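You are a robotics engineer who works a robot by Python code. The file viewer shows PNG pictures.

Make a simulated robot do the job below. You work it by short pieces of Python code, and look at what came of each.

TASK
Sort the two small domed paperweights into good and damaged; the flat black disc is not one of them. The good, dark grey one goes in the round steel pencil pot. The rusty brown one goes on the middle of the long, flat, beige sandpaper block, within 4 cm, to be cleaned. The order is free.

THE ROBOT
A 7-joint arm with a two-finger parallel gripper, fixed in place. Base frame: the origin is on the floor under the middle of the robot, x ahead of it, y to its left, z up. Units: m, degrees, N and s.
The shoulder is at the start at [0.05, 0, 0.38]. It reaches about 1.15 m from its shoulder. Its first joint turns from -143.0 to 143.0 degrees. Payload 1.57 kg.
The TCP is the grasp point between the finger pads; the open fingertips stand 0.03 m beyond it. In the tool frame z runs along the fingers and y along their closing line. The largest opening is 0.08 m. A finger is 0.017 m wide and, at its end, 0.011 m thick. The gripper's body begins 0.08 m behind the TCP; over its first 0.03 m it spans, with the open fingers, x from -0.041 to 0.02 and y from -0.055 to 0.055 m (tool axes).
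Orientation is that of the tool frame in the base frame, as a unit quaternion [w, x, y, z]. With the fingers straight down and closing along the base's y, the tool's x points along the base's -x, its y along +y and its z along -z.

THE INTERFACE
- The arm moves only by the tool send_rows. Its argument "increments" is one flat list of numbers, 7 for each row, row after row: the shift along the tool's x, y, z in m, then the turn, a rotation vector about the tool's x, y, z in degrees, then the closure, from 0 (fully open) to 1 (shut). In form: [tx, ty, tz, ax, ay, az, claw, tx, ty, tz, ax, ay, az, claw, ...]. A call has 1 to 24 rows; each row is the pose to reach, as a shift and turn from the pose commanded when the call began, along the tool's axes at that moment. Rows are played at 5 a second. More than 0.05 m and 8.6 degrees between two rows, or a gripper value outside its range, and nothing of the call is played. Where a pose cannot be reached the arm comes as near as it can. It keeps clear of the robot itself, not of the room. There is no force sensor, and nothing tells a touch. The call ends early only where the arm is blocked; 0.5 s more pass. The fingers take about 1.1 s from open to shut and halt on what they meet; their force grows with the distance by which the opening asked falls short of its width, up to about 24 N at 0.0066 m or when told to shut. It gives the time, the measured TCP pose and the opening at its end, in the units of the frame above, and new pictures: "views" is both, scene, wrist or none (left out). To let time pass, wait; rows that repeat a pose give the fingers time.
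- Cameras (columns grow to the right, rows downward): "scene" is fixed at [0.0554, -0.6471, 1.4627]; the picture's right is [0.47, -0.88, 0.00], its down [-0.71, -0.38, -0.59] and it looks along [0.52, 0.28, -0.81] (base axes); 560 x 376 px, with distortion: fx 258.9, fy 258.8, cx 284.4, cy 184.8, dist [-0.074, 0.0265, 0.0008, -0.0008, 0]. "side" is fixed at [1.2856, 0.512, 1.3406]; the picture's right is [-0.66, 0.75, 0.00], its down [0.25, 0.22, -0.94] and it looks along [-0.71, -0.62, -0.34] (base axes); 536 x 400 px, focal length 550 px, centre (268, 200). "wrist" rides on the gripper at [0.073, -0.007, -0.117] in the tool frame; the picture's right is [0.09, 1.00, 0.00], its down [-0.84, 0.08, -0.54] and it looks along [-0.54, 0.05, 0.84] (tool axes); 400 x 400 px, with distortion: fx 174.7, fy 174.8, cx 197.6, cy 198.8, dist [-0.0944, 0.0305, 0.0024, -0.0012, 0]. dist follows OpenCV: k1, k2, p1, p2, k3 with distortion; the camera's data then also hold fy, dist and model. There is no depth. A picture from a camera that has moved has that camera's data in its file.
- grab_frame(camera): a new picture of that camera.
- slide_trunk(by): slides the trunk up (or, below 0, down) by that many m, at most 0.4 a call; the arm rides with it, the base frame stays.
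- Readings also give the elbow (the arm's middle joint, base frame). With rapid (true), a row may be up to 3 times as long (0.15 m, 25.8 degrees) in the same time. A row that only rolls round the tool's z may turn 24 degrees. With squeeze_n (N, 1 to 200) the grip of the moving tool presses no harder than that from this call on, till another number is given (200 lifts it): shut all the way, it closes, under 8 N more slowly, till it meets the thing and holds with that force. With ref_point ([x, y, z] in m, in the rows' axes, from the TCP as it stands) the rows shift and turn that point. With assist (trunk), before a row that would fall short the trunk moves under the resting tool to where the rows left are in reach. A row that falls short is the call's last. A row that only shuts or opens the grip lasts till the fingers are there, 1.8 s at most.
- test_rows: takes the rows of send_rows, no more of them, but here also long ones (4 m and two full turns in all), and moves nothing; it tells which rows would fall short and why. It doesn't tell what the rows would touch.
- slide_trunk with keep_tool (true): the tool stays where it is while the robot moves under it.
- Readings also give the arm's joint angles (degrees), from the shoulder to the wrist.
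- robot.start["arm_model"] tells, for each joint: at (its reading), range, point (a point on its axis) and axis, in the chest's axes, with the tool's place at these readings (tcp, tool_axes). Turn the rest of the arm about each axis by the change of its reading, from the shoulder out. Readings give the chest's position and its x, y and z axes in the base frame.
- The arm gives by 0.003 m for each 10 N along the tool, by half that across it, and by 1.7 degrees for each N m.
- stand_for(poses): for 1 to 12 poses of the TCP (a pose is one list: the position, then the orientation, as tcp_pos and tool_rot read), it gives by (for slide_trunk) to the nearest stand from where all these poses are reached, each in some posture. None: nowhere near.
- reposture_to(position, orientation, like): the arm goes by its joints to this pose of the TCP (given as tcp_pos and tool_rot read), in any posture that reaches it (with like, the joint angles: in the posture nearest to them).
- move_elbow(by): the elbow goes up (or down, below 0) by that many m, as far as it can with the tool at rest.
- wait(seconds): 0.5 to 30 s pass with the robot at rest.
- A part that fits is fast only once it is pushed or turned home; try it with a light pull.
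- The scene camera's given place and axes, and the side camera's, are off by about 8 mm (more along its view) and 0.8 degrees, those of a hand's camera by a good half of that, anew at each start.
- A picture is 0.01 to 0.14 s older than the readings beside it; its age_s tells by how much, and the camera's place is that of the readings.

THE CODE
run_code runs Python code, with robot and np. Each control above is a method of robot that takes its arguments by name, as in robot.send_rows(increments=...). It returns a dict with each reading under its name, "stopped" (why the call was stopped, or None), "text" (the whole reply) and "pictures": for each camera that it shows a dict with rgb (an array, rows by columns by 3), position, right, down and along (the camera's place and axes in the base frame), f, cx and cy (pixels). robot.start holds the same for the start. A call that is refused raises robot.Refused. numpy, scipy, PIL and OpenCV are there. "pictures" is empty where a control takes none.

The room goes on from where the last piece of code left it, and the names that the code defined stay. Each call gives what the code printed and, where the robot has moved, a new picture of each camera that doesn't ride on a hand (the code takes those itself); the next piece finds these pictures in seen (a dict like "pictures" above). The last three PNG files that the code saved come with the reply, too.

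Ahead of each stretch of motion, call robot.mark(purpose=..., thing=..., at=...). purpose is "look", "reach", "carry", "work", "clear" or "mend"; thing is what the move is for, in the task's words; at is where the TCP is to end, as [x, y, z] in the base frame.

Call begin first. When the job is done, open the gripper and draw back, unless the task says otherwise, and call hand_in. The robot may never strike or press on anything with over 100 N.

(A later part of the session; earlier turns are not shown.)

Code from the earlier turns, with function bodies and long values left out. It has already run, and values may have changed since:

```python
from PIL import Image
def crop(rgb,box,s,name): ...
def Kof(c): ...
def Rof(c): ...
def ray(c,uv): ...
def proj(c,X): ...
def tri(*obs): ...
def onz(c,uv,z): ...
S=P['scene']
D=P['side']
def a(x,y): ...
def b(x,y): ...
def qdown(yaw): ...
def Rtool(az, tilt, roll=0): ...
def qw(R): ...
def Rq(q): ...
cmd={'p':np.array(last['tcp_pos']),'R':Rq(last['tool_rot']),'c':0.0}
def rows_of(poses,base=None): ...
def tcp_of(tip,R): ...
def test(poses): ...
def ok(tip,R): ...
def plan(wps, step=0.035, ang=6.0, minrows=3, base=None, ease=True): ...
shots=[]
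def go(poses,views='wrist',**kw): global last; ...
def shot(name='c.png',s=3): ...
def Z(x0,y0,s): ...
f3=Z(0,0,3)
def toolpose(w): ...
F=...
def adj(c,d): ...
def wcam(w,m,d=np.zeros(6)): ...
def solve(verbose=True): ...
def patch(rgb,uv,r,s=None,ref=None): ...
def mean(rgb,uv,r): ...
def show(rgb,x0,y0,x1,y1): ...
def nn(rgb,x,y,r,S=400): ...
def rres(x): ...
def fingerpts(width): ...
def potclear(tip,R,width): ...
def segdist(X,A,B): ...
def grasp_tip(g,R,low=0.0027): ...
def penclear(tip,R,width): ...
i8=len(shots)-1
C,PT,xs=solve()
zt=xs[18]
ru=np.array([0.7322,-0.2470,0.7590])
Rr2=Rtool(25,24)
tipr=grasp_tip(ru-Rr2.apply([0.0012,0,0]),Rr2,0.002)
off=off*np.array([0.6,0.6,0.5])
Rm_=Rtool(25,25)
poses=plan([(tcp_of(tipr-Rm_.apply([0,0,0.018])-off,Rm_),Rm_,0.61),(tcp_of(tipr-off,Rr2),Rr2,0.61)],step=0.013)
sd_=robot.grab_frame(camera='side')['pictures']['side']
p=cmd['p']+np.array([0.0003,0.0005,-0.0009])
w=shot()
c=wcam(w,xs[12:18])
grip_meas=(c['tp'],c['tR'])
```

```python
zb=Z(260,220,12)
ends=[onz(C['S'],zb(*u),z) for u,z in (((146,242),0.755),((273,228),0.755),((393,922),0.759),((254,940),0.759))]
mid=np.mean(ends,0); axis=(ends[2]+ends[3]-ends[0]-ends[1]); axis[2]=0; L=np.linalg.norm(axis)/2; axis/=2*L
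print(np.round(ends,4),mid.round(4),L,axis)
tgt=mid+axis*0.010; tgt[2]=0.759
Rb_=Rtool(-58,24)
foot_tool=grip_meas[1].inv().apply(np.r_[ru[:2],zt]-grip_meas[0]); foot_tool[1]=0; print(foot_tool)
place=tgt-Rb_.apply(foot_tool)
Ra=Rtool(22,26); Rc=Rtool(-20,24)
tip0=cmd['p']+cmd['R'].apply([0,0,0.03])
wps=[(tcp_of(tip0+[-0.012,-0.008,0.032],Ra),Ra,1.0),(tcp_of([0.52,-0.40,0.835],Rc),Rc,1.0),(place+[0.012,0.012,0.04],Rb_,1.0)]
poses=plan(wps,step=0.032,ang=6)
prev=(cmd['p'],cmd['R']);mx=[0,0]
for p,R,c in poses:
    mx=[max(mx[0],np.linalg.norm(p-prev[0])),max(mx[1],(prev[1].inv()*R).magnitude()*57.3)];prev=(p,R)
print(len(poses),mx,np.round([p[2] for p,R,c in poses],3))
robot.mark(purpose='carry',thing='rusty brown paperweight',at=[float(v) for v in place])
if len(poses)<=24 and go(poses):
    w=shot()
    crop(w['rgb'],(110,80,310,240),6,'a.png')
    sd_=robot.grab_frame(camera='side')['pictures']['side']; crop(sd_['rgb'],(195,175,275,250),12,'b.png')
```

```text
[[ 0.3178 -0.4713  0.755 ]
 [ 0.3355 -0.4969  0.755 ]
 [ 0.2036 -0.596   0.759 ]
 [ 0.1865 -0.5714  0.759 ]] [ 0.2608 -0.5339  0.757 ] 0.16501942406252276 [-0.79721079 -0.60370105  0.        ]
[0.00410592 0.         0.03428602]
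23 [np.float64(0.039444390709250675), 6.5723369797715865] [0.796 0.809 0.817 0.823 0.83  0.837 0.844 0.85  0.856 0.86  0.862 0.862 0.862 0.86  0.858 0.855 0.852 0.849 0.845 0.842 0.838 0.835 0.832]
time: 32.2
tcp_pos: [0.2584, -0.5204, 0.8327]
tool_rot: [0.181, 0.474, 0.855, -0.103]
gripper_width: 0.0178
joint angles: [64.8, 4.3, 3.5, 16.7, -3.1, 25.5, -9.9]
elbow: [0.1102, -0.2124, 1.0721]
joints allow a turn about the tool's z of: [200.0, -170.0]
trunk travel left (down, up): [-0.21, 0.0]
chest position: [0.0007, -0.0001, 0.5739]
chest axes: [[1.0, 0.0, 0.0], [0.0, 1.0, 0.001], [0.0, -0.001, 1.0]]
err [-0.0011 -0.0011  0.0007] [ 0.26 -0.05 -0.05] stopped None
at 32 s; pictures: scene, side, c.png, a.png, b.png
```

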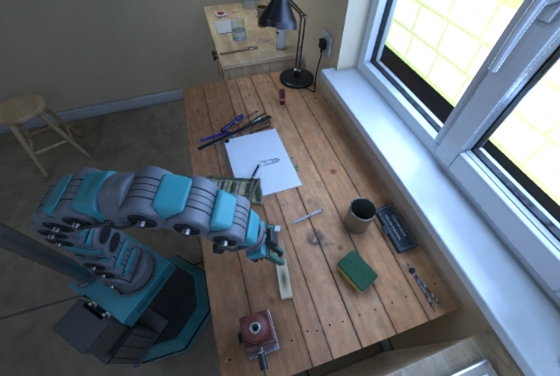

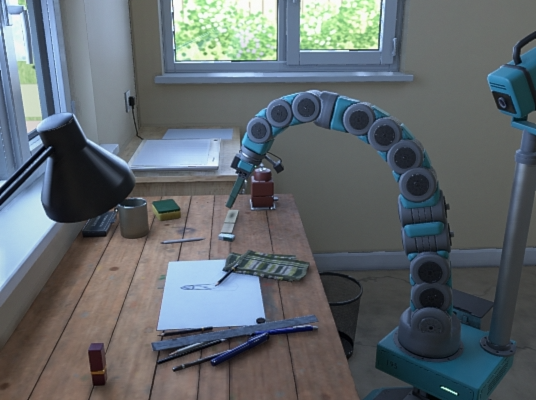

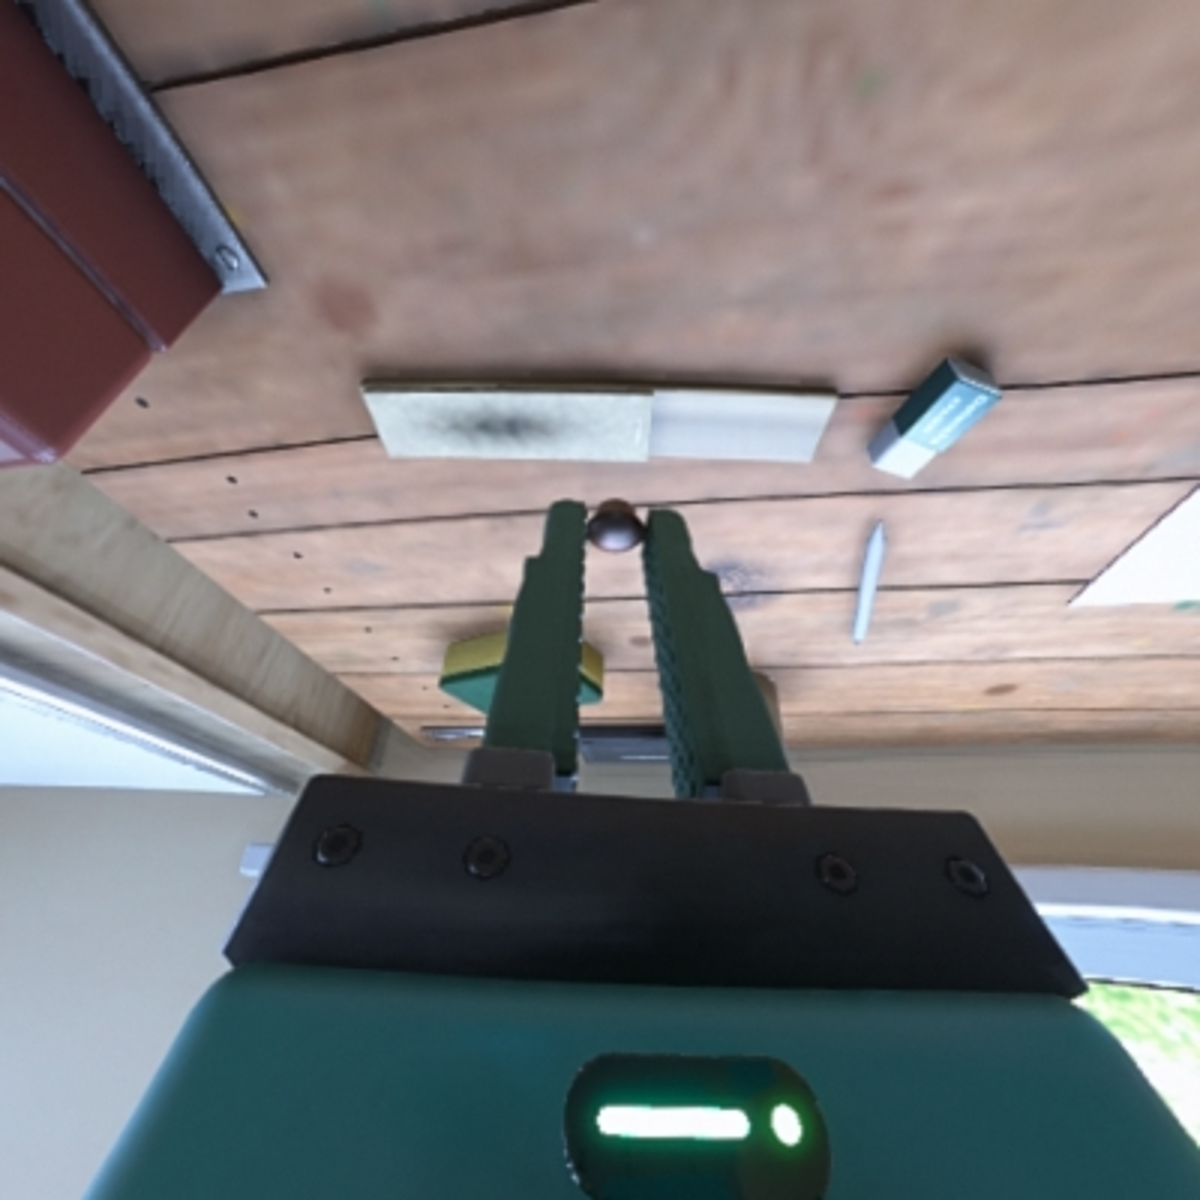

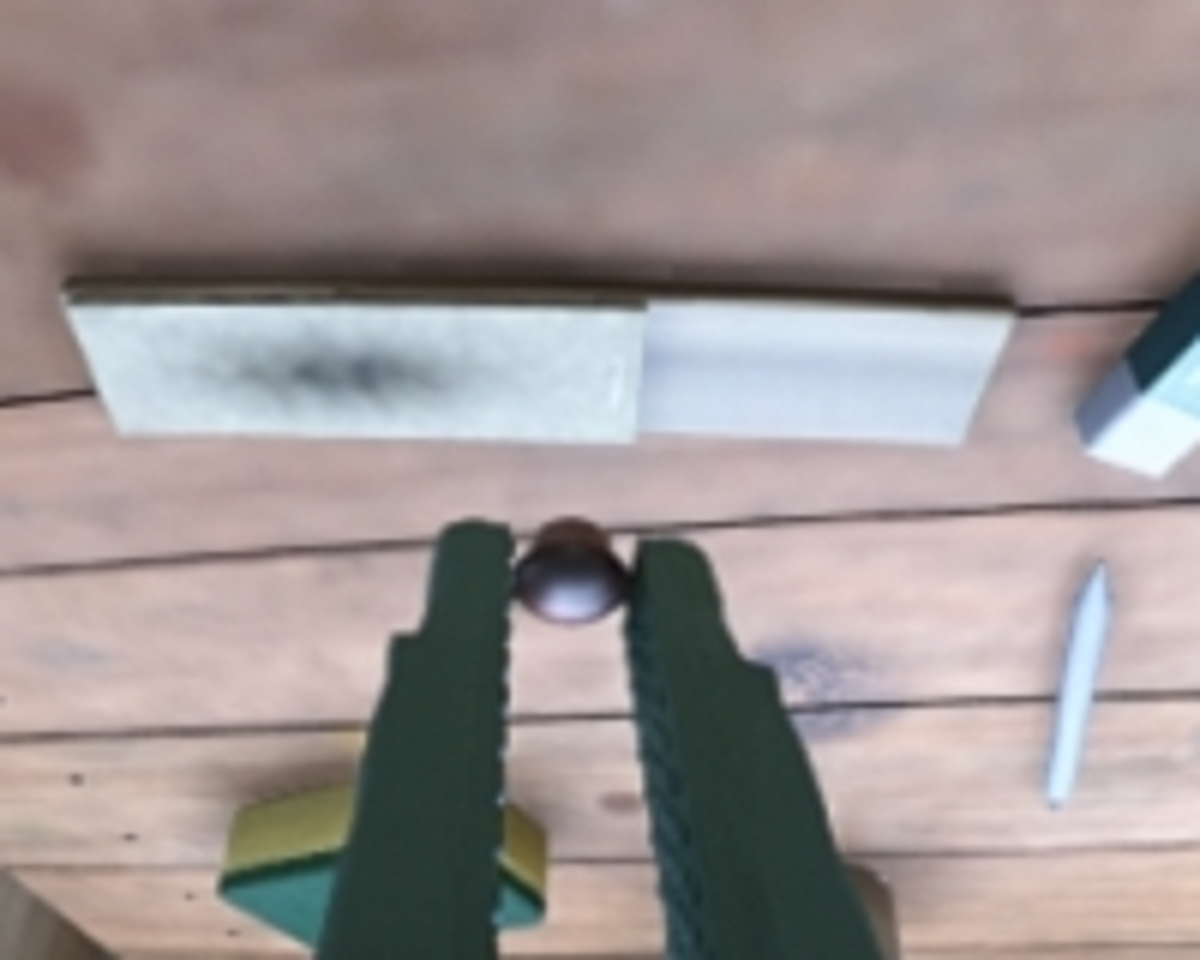

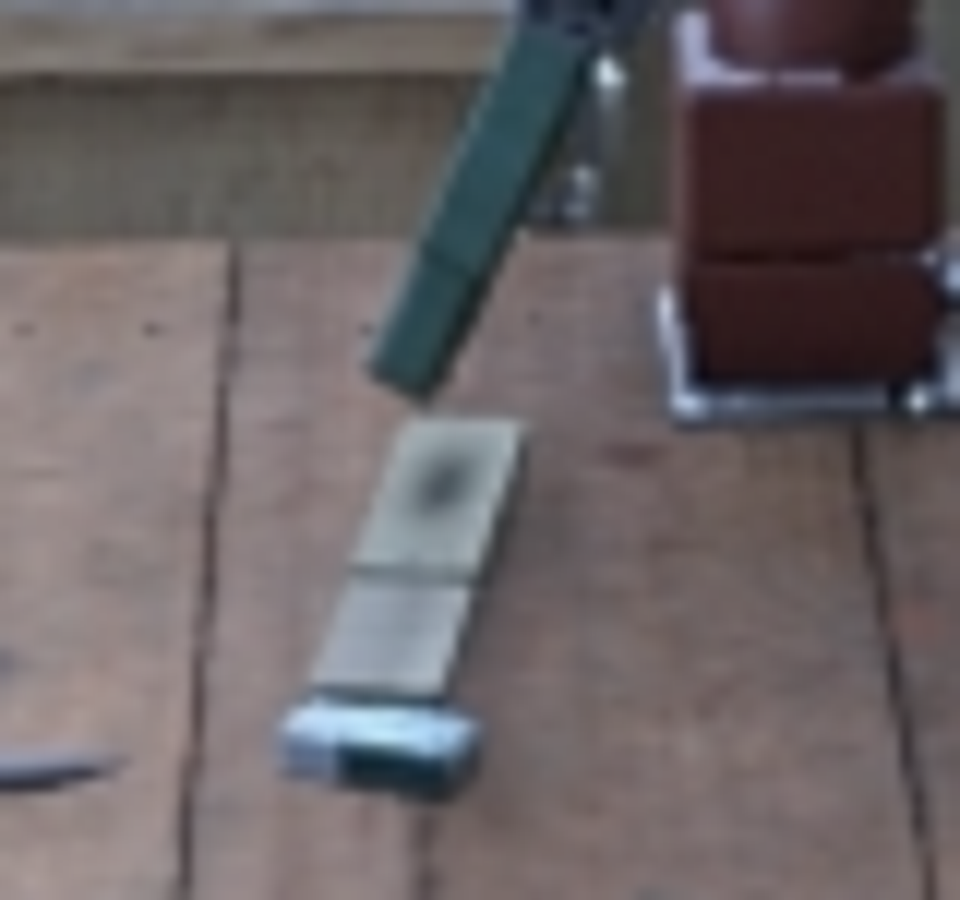

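```python
ib=len(shots)-1; zw=Z(110,80,6); zd2=Z(195,175,12)
F['blk4']=(0,{'S':zb(254,938),'D':zd2(525,424),ib:zw(70,303)})
F['blk3']=(0,{'S':zb(392,920),'D':zd2(407,420),ib:zw(118,434)})
F['pad1']=(0,{'S':zb(190,481),'D':zd2(480,572),ib:zw(647,308)})
F['pad2']=(0,{'S':zb(310,468),'D':zd2(353,565),ib:zw(634,443)})
F['h1']=(0,{'S':zb(146,242),'D':zd2(445,692),ib:zw(1016,313)})
F['h2']=(0,{'S':zb(273,228),'D':zd2(312,683),ib:zw(963,444)})
F['knot3']=(1,{'S':zb(137,965),'D':zd2(637,453),ib:f3(345,305)})
F['knot'][1][ib]=f3(1001,689); F['knot2'][1][ib]=zw(620,801); F['stump'][1][ib]=zw(1053,811); F['stump2'][1][ib]=zw(1102,558); F['paperc'][1][ib]=f3(1068,604)
C,PT,xs=solve(False)
for k in ('blk3','blk4','pad1','pad2','h1','h2','knot3'): print(k,PT[k].round(4))
print('table',xs[18])
# thickness from the near side face
for lo,hi in (((200,281),(200,303)),((600,286),(600,308))):
    X=onz(C[ib],zw(*lo),xs[18]); o,v=ray(C[ib],zw(*hi)); n=np.cross(axis,[0,0,1]); Y=o+v*((X-o)@n)/(v@n); print(X.round(4),Y.round(4))
top=np.hstack([nn(shots[5]['rgb'],205,177,16),nn(shots[ib]['rgb'],205,175,16)]); Image.fromarray(top).save('a.png')
```

```text
blk3 [ 0.2035 -0.5965  0.7587]
blk4 [ 0.1862 -0.5718  0.7584]
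pad1 [ 0.266  -0.5106  0.7586]
pad2 [ 0.2836 -0.5341  0.7597]
h1 [ 0.3165 -0.4719  0.7553]
h2 [ 0.3348 -0.4957  0.7559]
knot3 [ 0.1704 -0.5499  0.7508]
table 0.7508613736874997
[ 0.2038 -0.5596  0.7509] [ 0.205  -0.5587  0.7573]
[ 0.2603 -0.5165  0.7509] [ 0.2603 -0.5165  0.7572]
at 32 s; pictures: a.png
```

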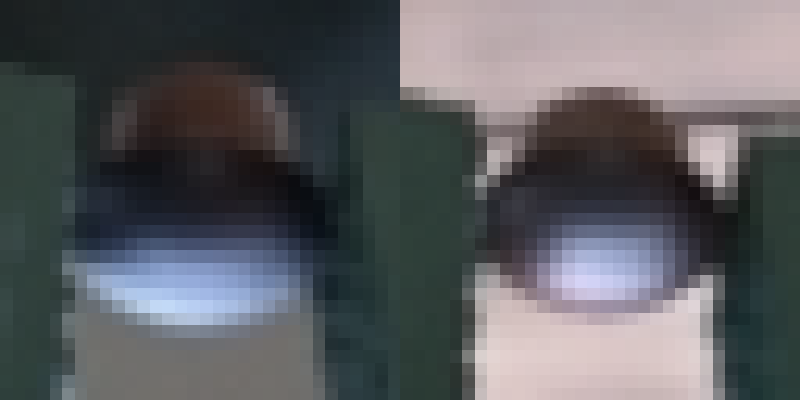

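```python
mid=np.mean([PT[k] for k in ('blk3','blk4','h1','h2')],0)
tgt=mid+axis*0.009; tgt[2]=0.7580
off=C[ib]['tp']-cmd['p']; print(mid.round(4),off.round(4))
place=tgt-Rb_.apply(foot_tool)-off*np.array([0.8,0.8,0.5])
poses=plan([(place+[0.001,0.001,0.012],Rb_,1.0),(place,Rb_,1.0)],step=0.010)
print(np.round([p[2] for p,R,c in poses],4))
go(poses); w=shot()
crop(w['rgb'],(150,130,270,220),10,'a.png')
sd_=robot.grab_frame(camera='side')['pictures']['side']; crop(sd_['rgb'],(205,190,260,245),16,'b.png')
c=wcam(w,xs[12:18]); print('foot',(c['tp']+c['tR'].apply(foot_tool)).round(4))
```

```text
[ 0.2603 -0.534   0.7571] [ 0.0002 -0.0005  0.001 ]
[0.8283 0.8219 0.8123 0.8024 0.795  0.7905]
time: 33.9
tcp_pos: [0.2466, -0.5313, 0.7902]
tool_rot: [0.182, 0.474, 0.856, -0.102]
gripper_width: 0.0178
joint angles: [66.0, 4.2, 4.6, 18.8, -4.6, 22.7, -11.2]
elbow: [0.1033, -0.2192, 1.0606]
joints allow a turn about the tool's z of: [200.0, -180.0]
trunk travel left (down, up): [-0.21, 0.0]
chest position: [0.0007, 0.0, 0.574]
chest axes: [[1.0, 0.0, 0.0001], [0.0, 1.0, 0.0008], [-0.0001, -0.0008, 1.0]]
err [-0.0009 -0.0009 -0.0003] [ 0.1  -0.07 -0.07] stopped None
foot [ 0.2518 -0.5397  0.7573]
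at 34 s; pictures: scene, side, c.png, a.png, b.png
```

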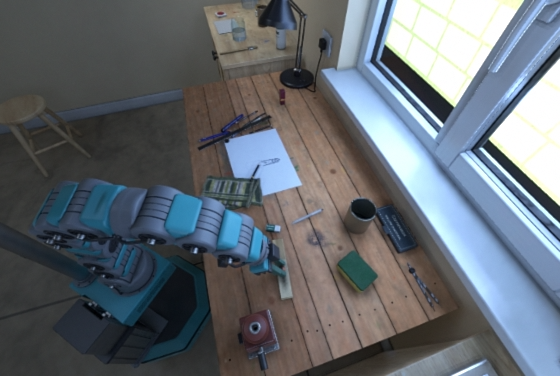

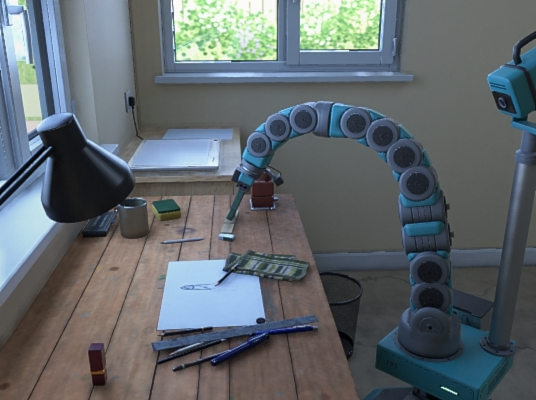

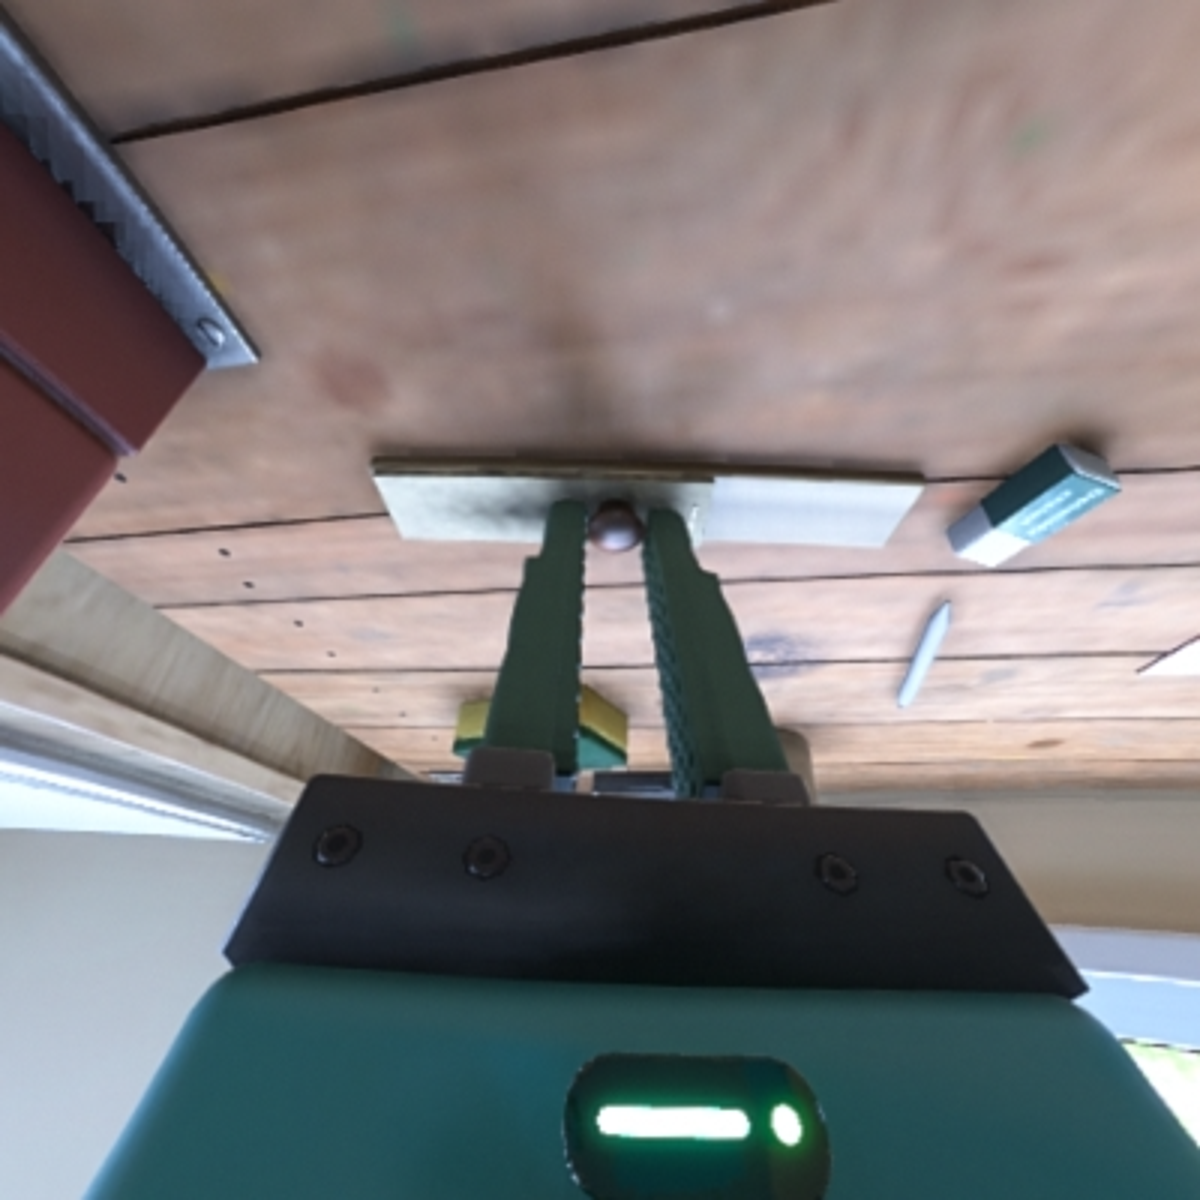

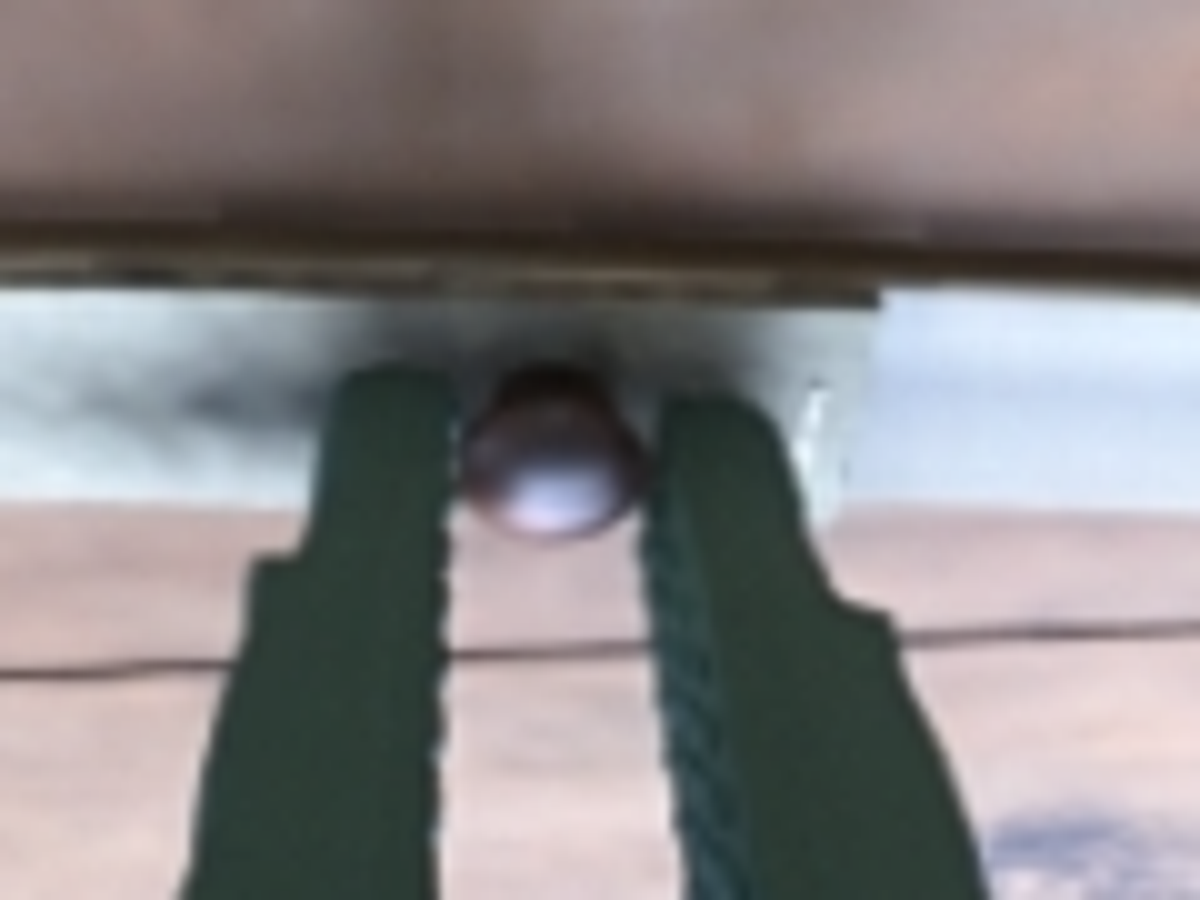

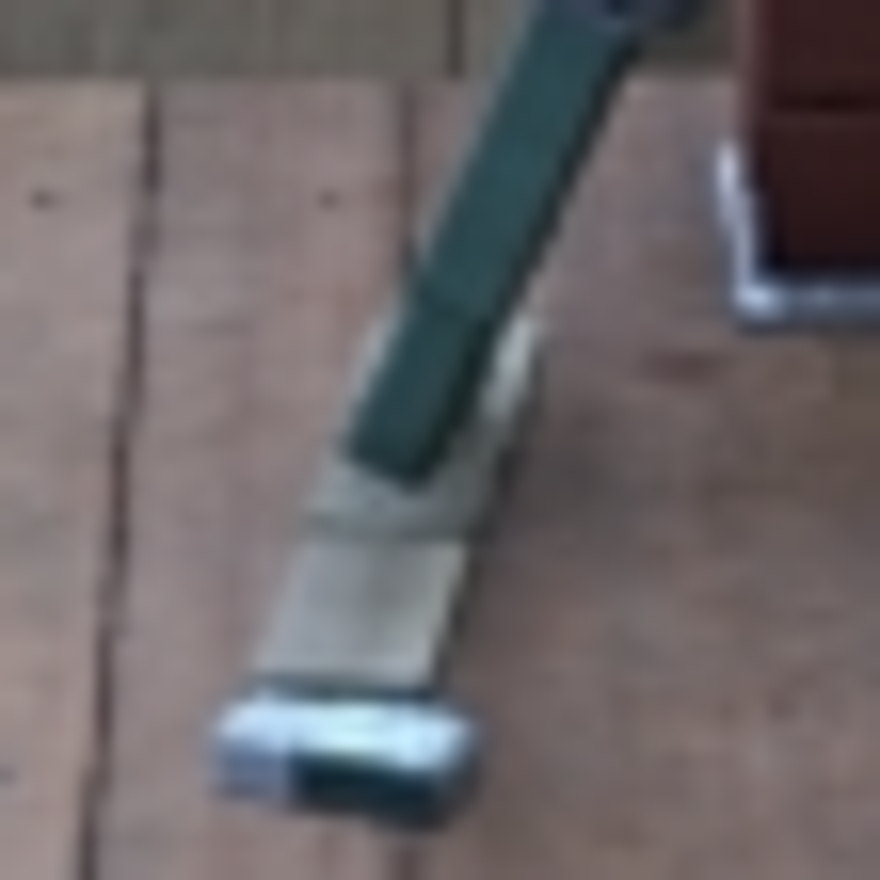

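```python
end=cmd['p']-Rb_.apply([0,0,0.10])+np.array([0,0,0.01])
robot.mark(purpose='clear',thing='rusty brown paperweight',at=[float(v) for v in end])
p0=cmd['p'].copy()
base={'p':p0,'R':Rb_,'c':0.58}
poses=[(p0,Rb_,0.58)]+plan([(p0-Rb_.apply([0,0,0.025])+[0,0,0.003],Rb_,0.5),(end,Rb_,0.0)],base=base,step=0.02)
go(poses); w=shot()
crop(w['rgb'],(120,90,300,200),7,'a.png')
sd_=robot.grab_frame(camera='side')['pictures']['side']; crop(sd_['rgb'],(205,190,260,245),16,'b.png')
```

```text
time: 36.3
tcp_pos: [0.2263, -0.4971, 0.8906]
tool_rot: [0.183, 0.474, 0.856, -0.1]
gripper_width: 0.0802
joint angles: [64.8, 3.3, 4.7, 14.5, -4.9, 29.3, -11.3]
elbow: [0.0852, -0.1869, 1.0916]
joints allow a turn about the tool's z of: [200.0, -170.0]
trunk travel left (down, up): [-0.21, 0.0]
chest position: [0.0006, 0.0001, 0.5739]
chest axes: [[1.0, 0.0, 0.0002], [0.0, 1.0, 0.0007], [-0.0002, -0.0007, 1.0]]
err [ 0.0004 -0.0012 -0.0013] [-0.15 -0.06 -0.02] stopped None
at 36 s; pictures: scene, side, c.png, a.png, b.png
```

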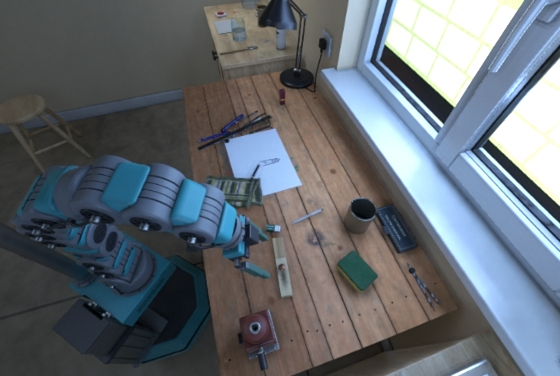

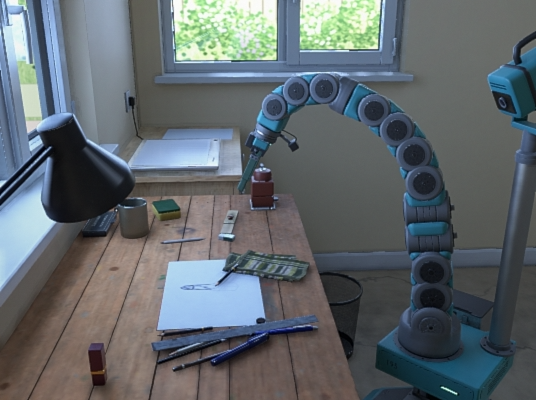

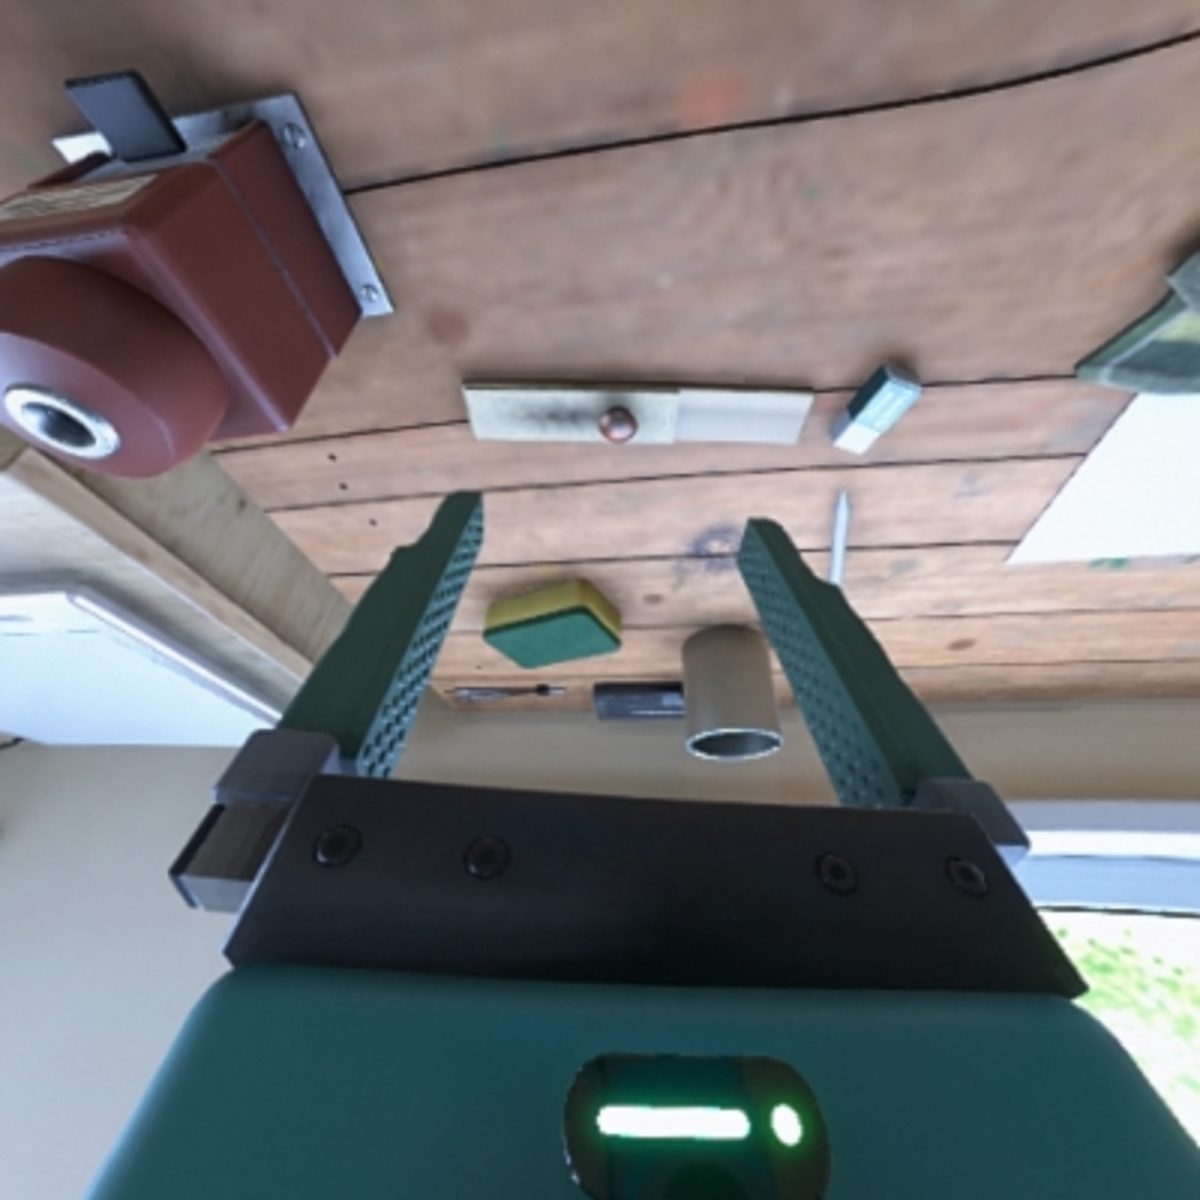

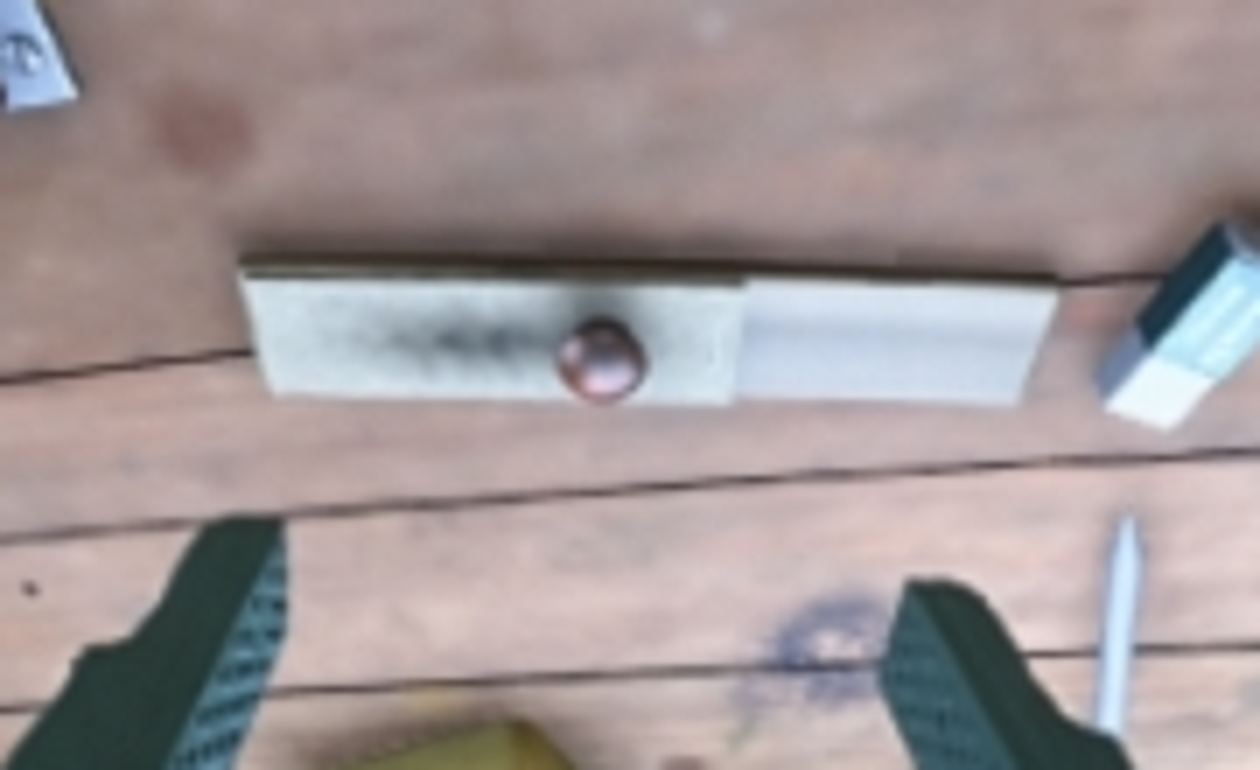

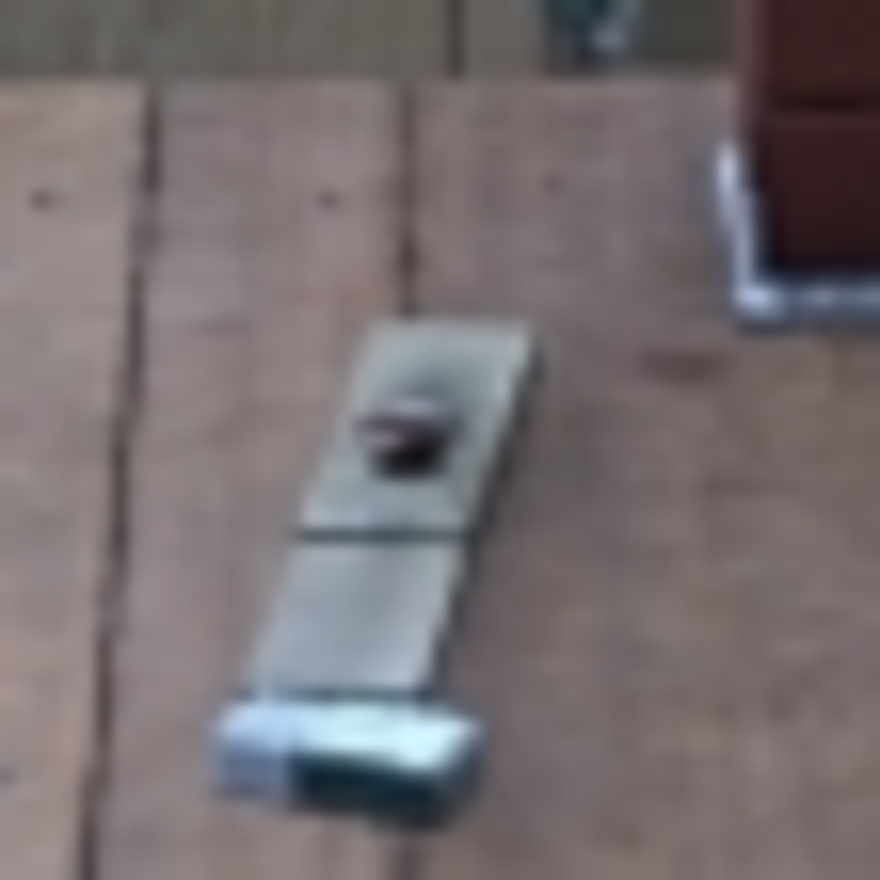

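```python
c=wcam(shots[-1],xs[12:18])
X,e=tri((c,Z(120,90,7)(602,362)),(C['D'],Z(205,190,16)(408,427)))
print(X.round(4),e,'from middle',np.linalg.norm((X-mid)[:2]).round(4))
Sn=np.mean([robot.grab_frame(camera='scene')['pictures']['scene']['rgb'].astype(float) for _ in range(6)],0).astype(np.uint8)
Dn=robot.grab_frame(camera='side')['pictures']['side']['rgb']
crop(np.hstack([S['rgb'][60:376,180:460],Sn[60:376,180:460]]),(0,0,560,316),3,'a.png')
crop(np.hstack([D['rgb'][160:400,70:330],Dn[160:400,70:330]]),(0,0,520,240),3,'b.png')
g_=lambda im:(255*(im/255.)**0.5).astype(np.uint8)
crop(np.hstack([g_(S['rgb'][190:240,340:385]),g_(Sn[190:240,340:385]),g_(Sn[245:295,260:305])]),(0,0,135,50),10,'c.png')
```

```text
[ 0.2566 -0.5362  0.767 ] [0.0003490390750412894, 0.00034903907504141356] from middle 0.0042
at 36 s; pictures: a.png, b.png, c.png
```

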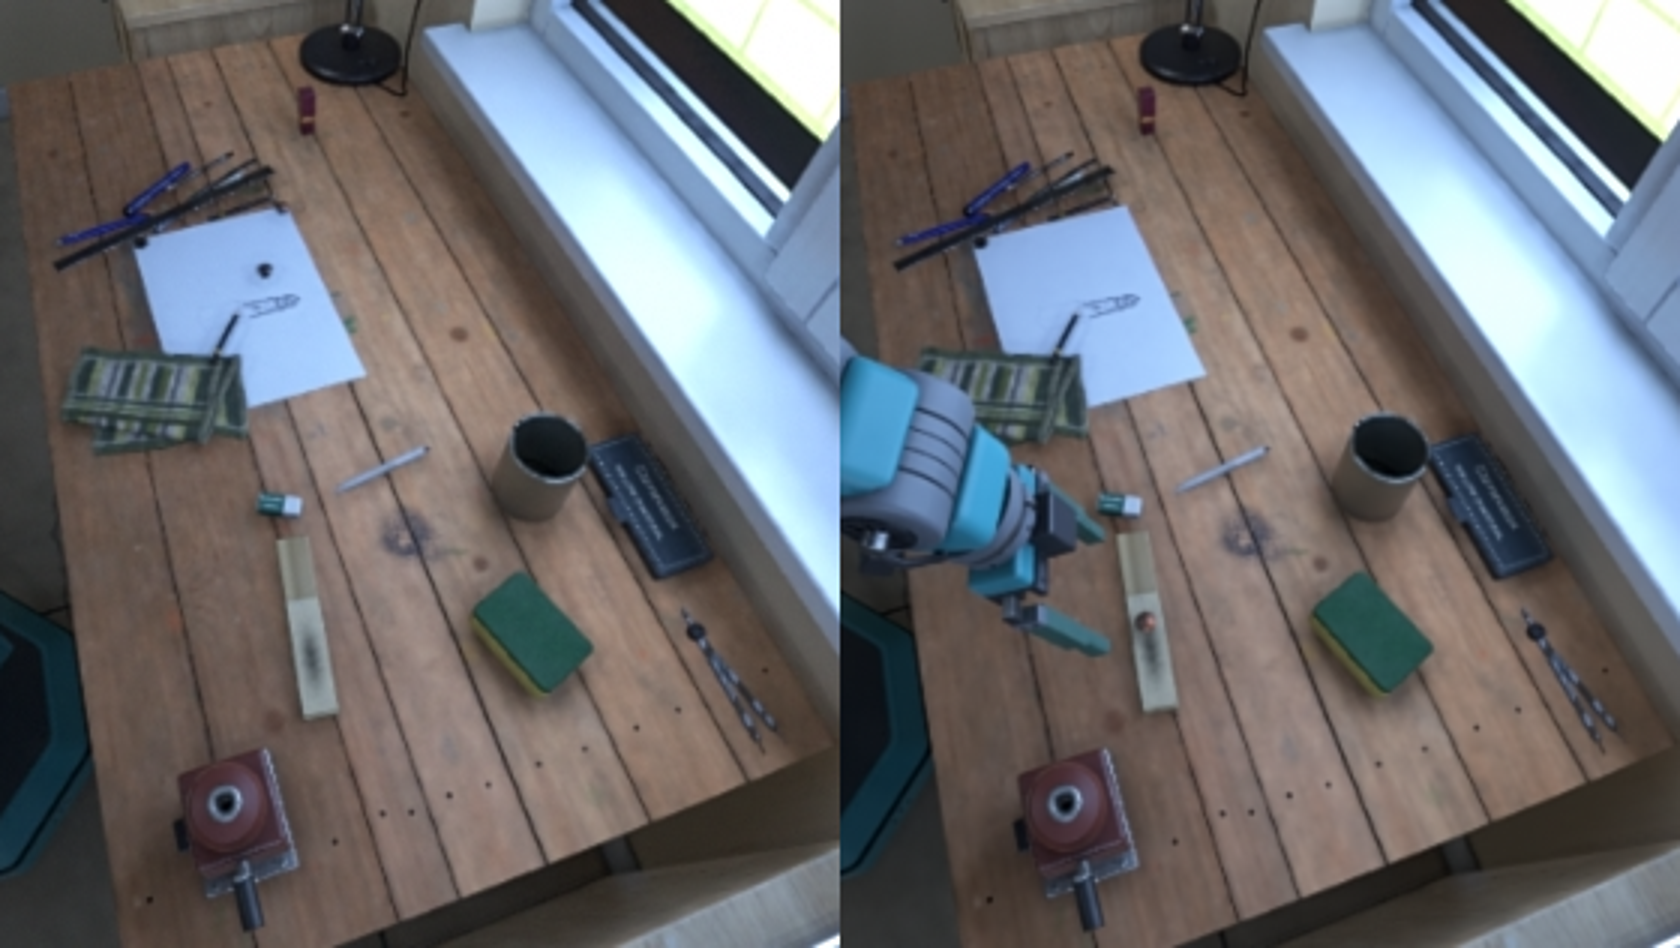

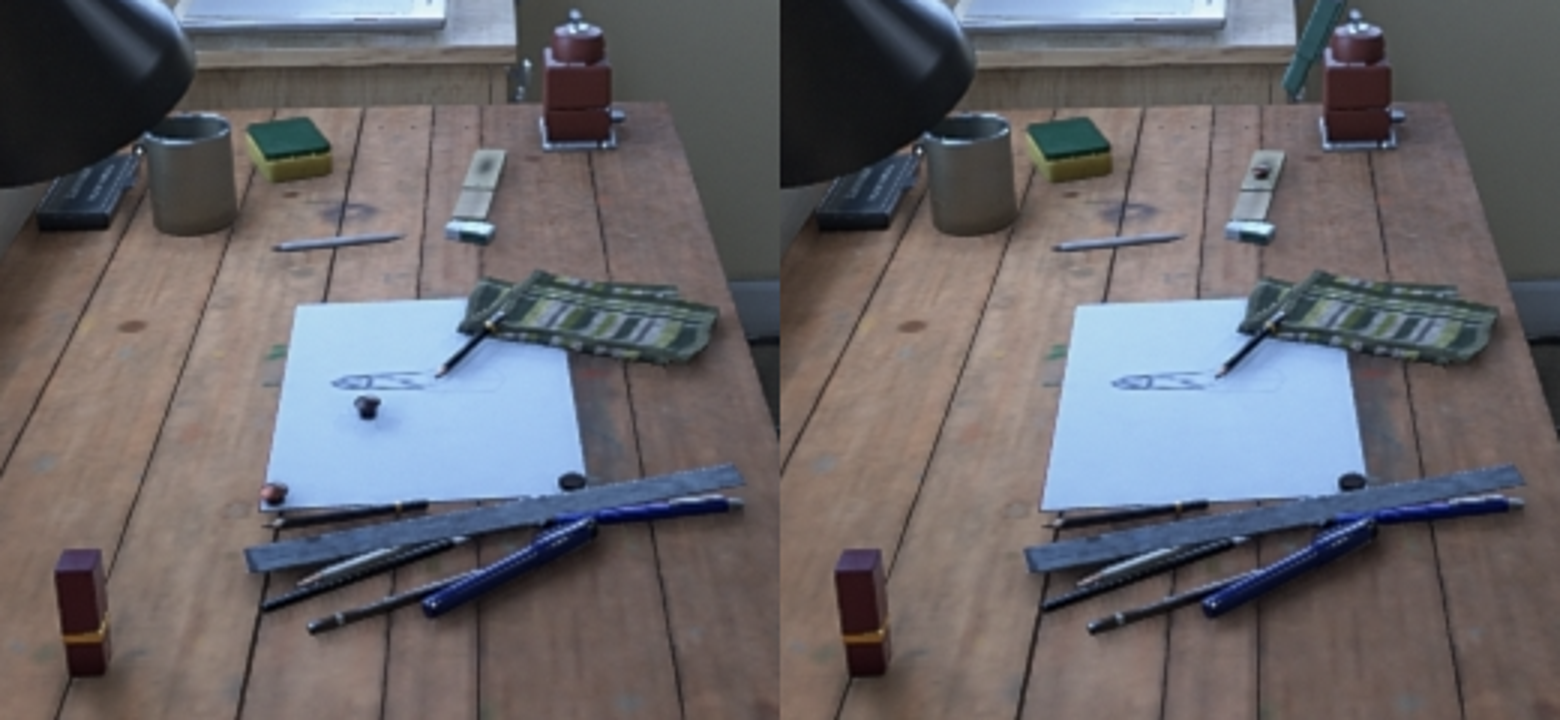

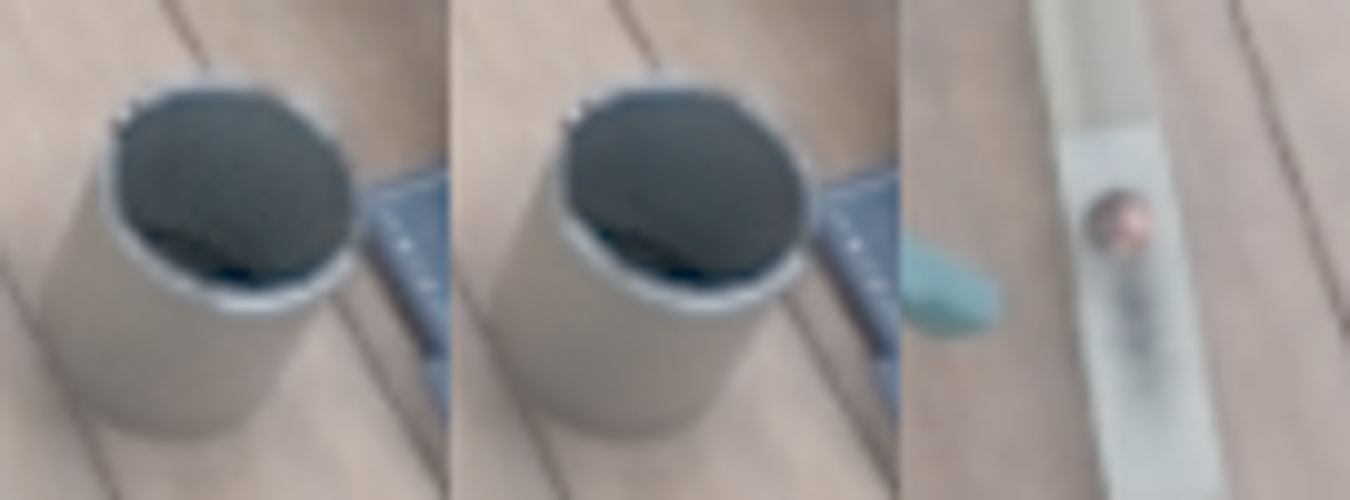

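Request:
hand_in()

```text
Handed in.
```

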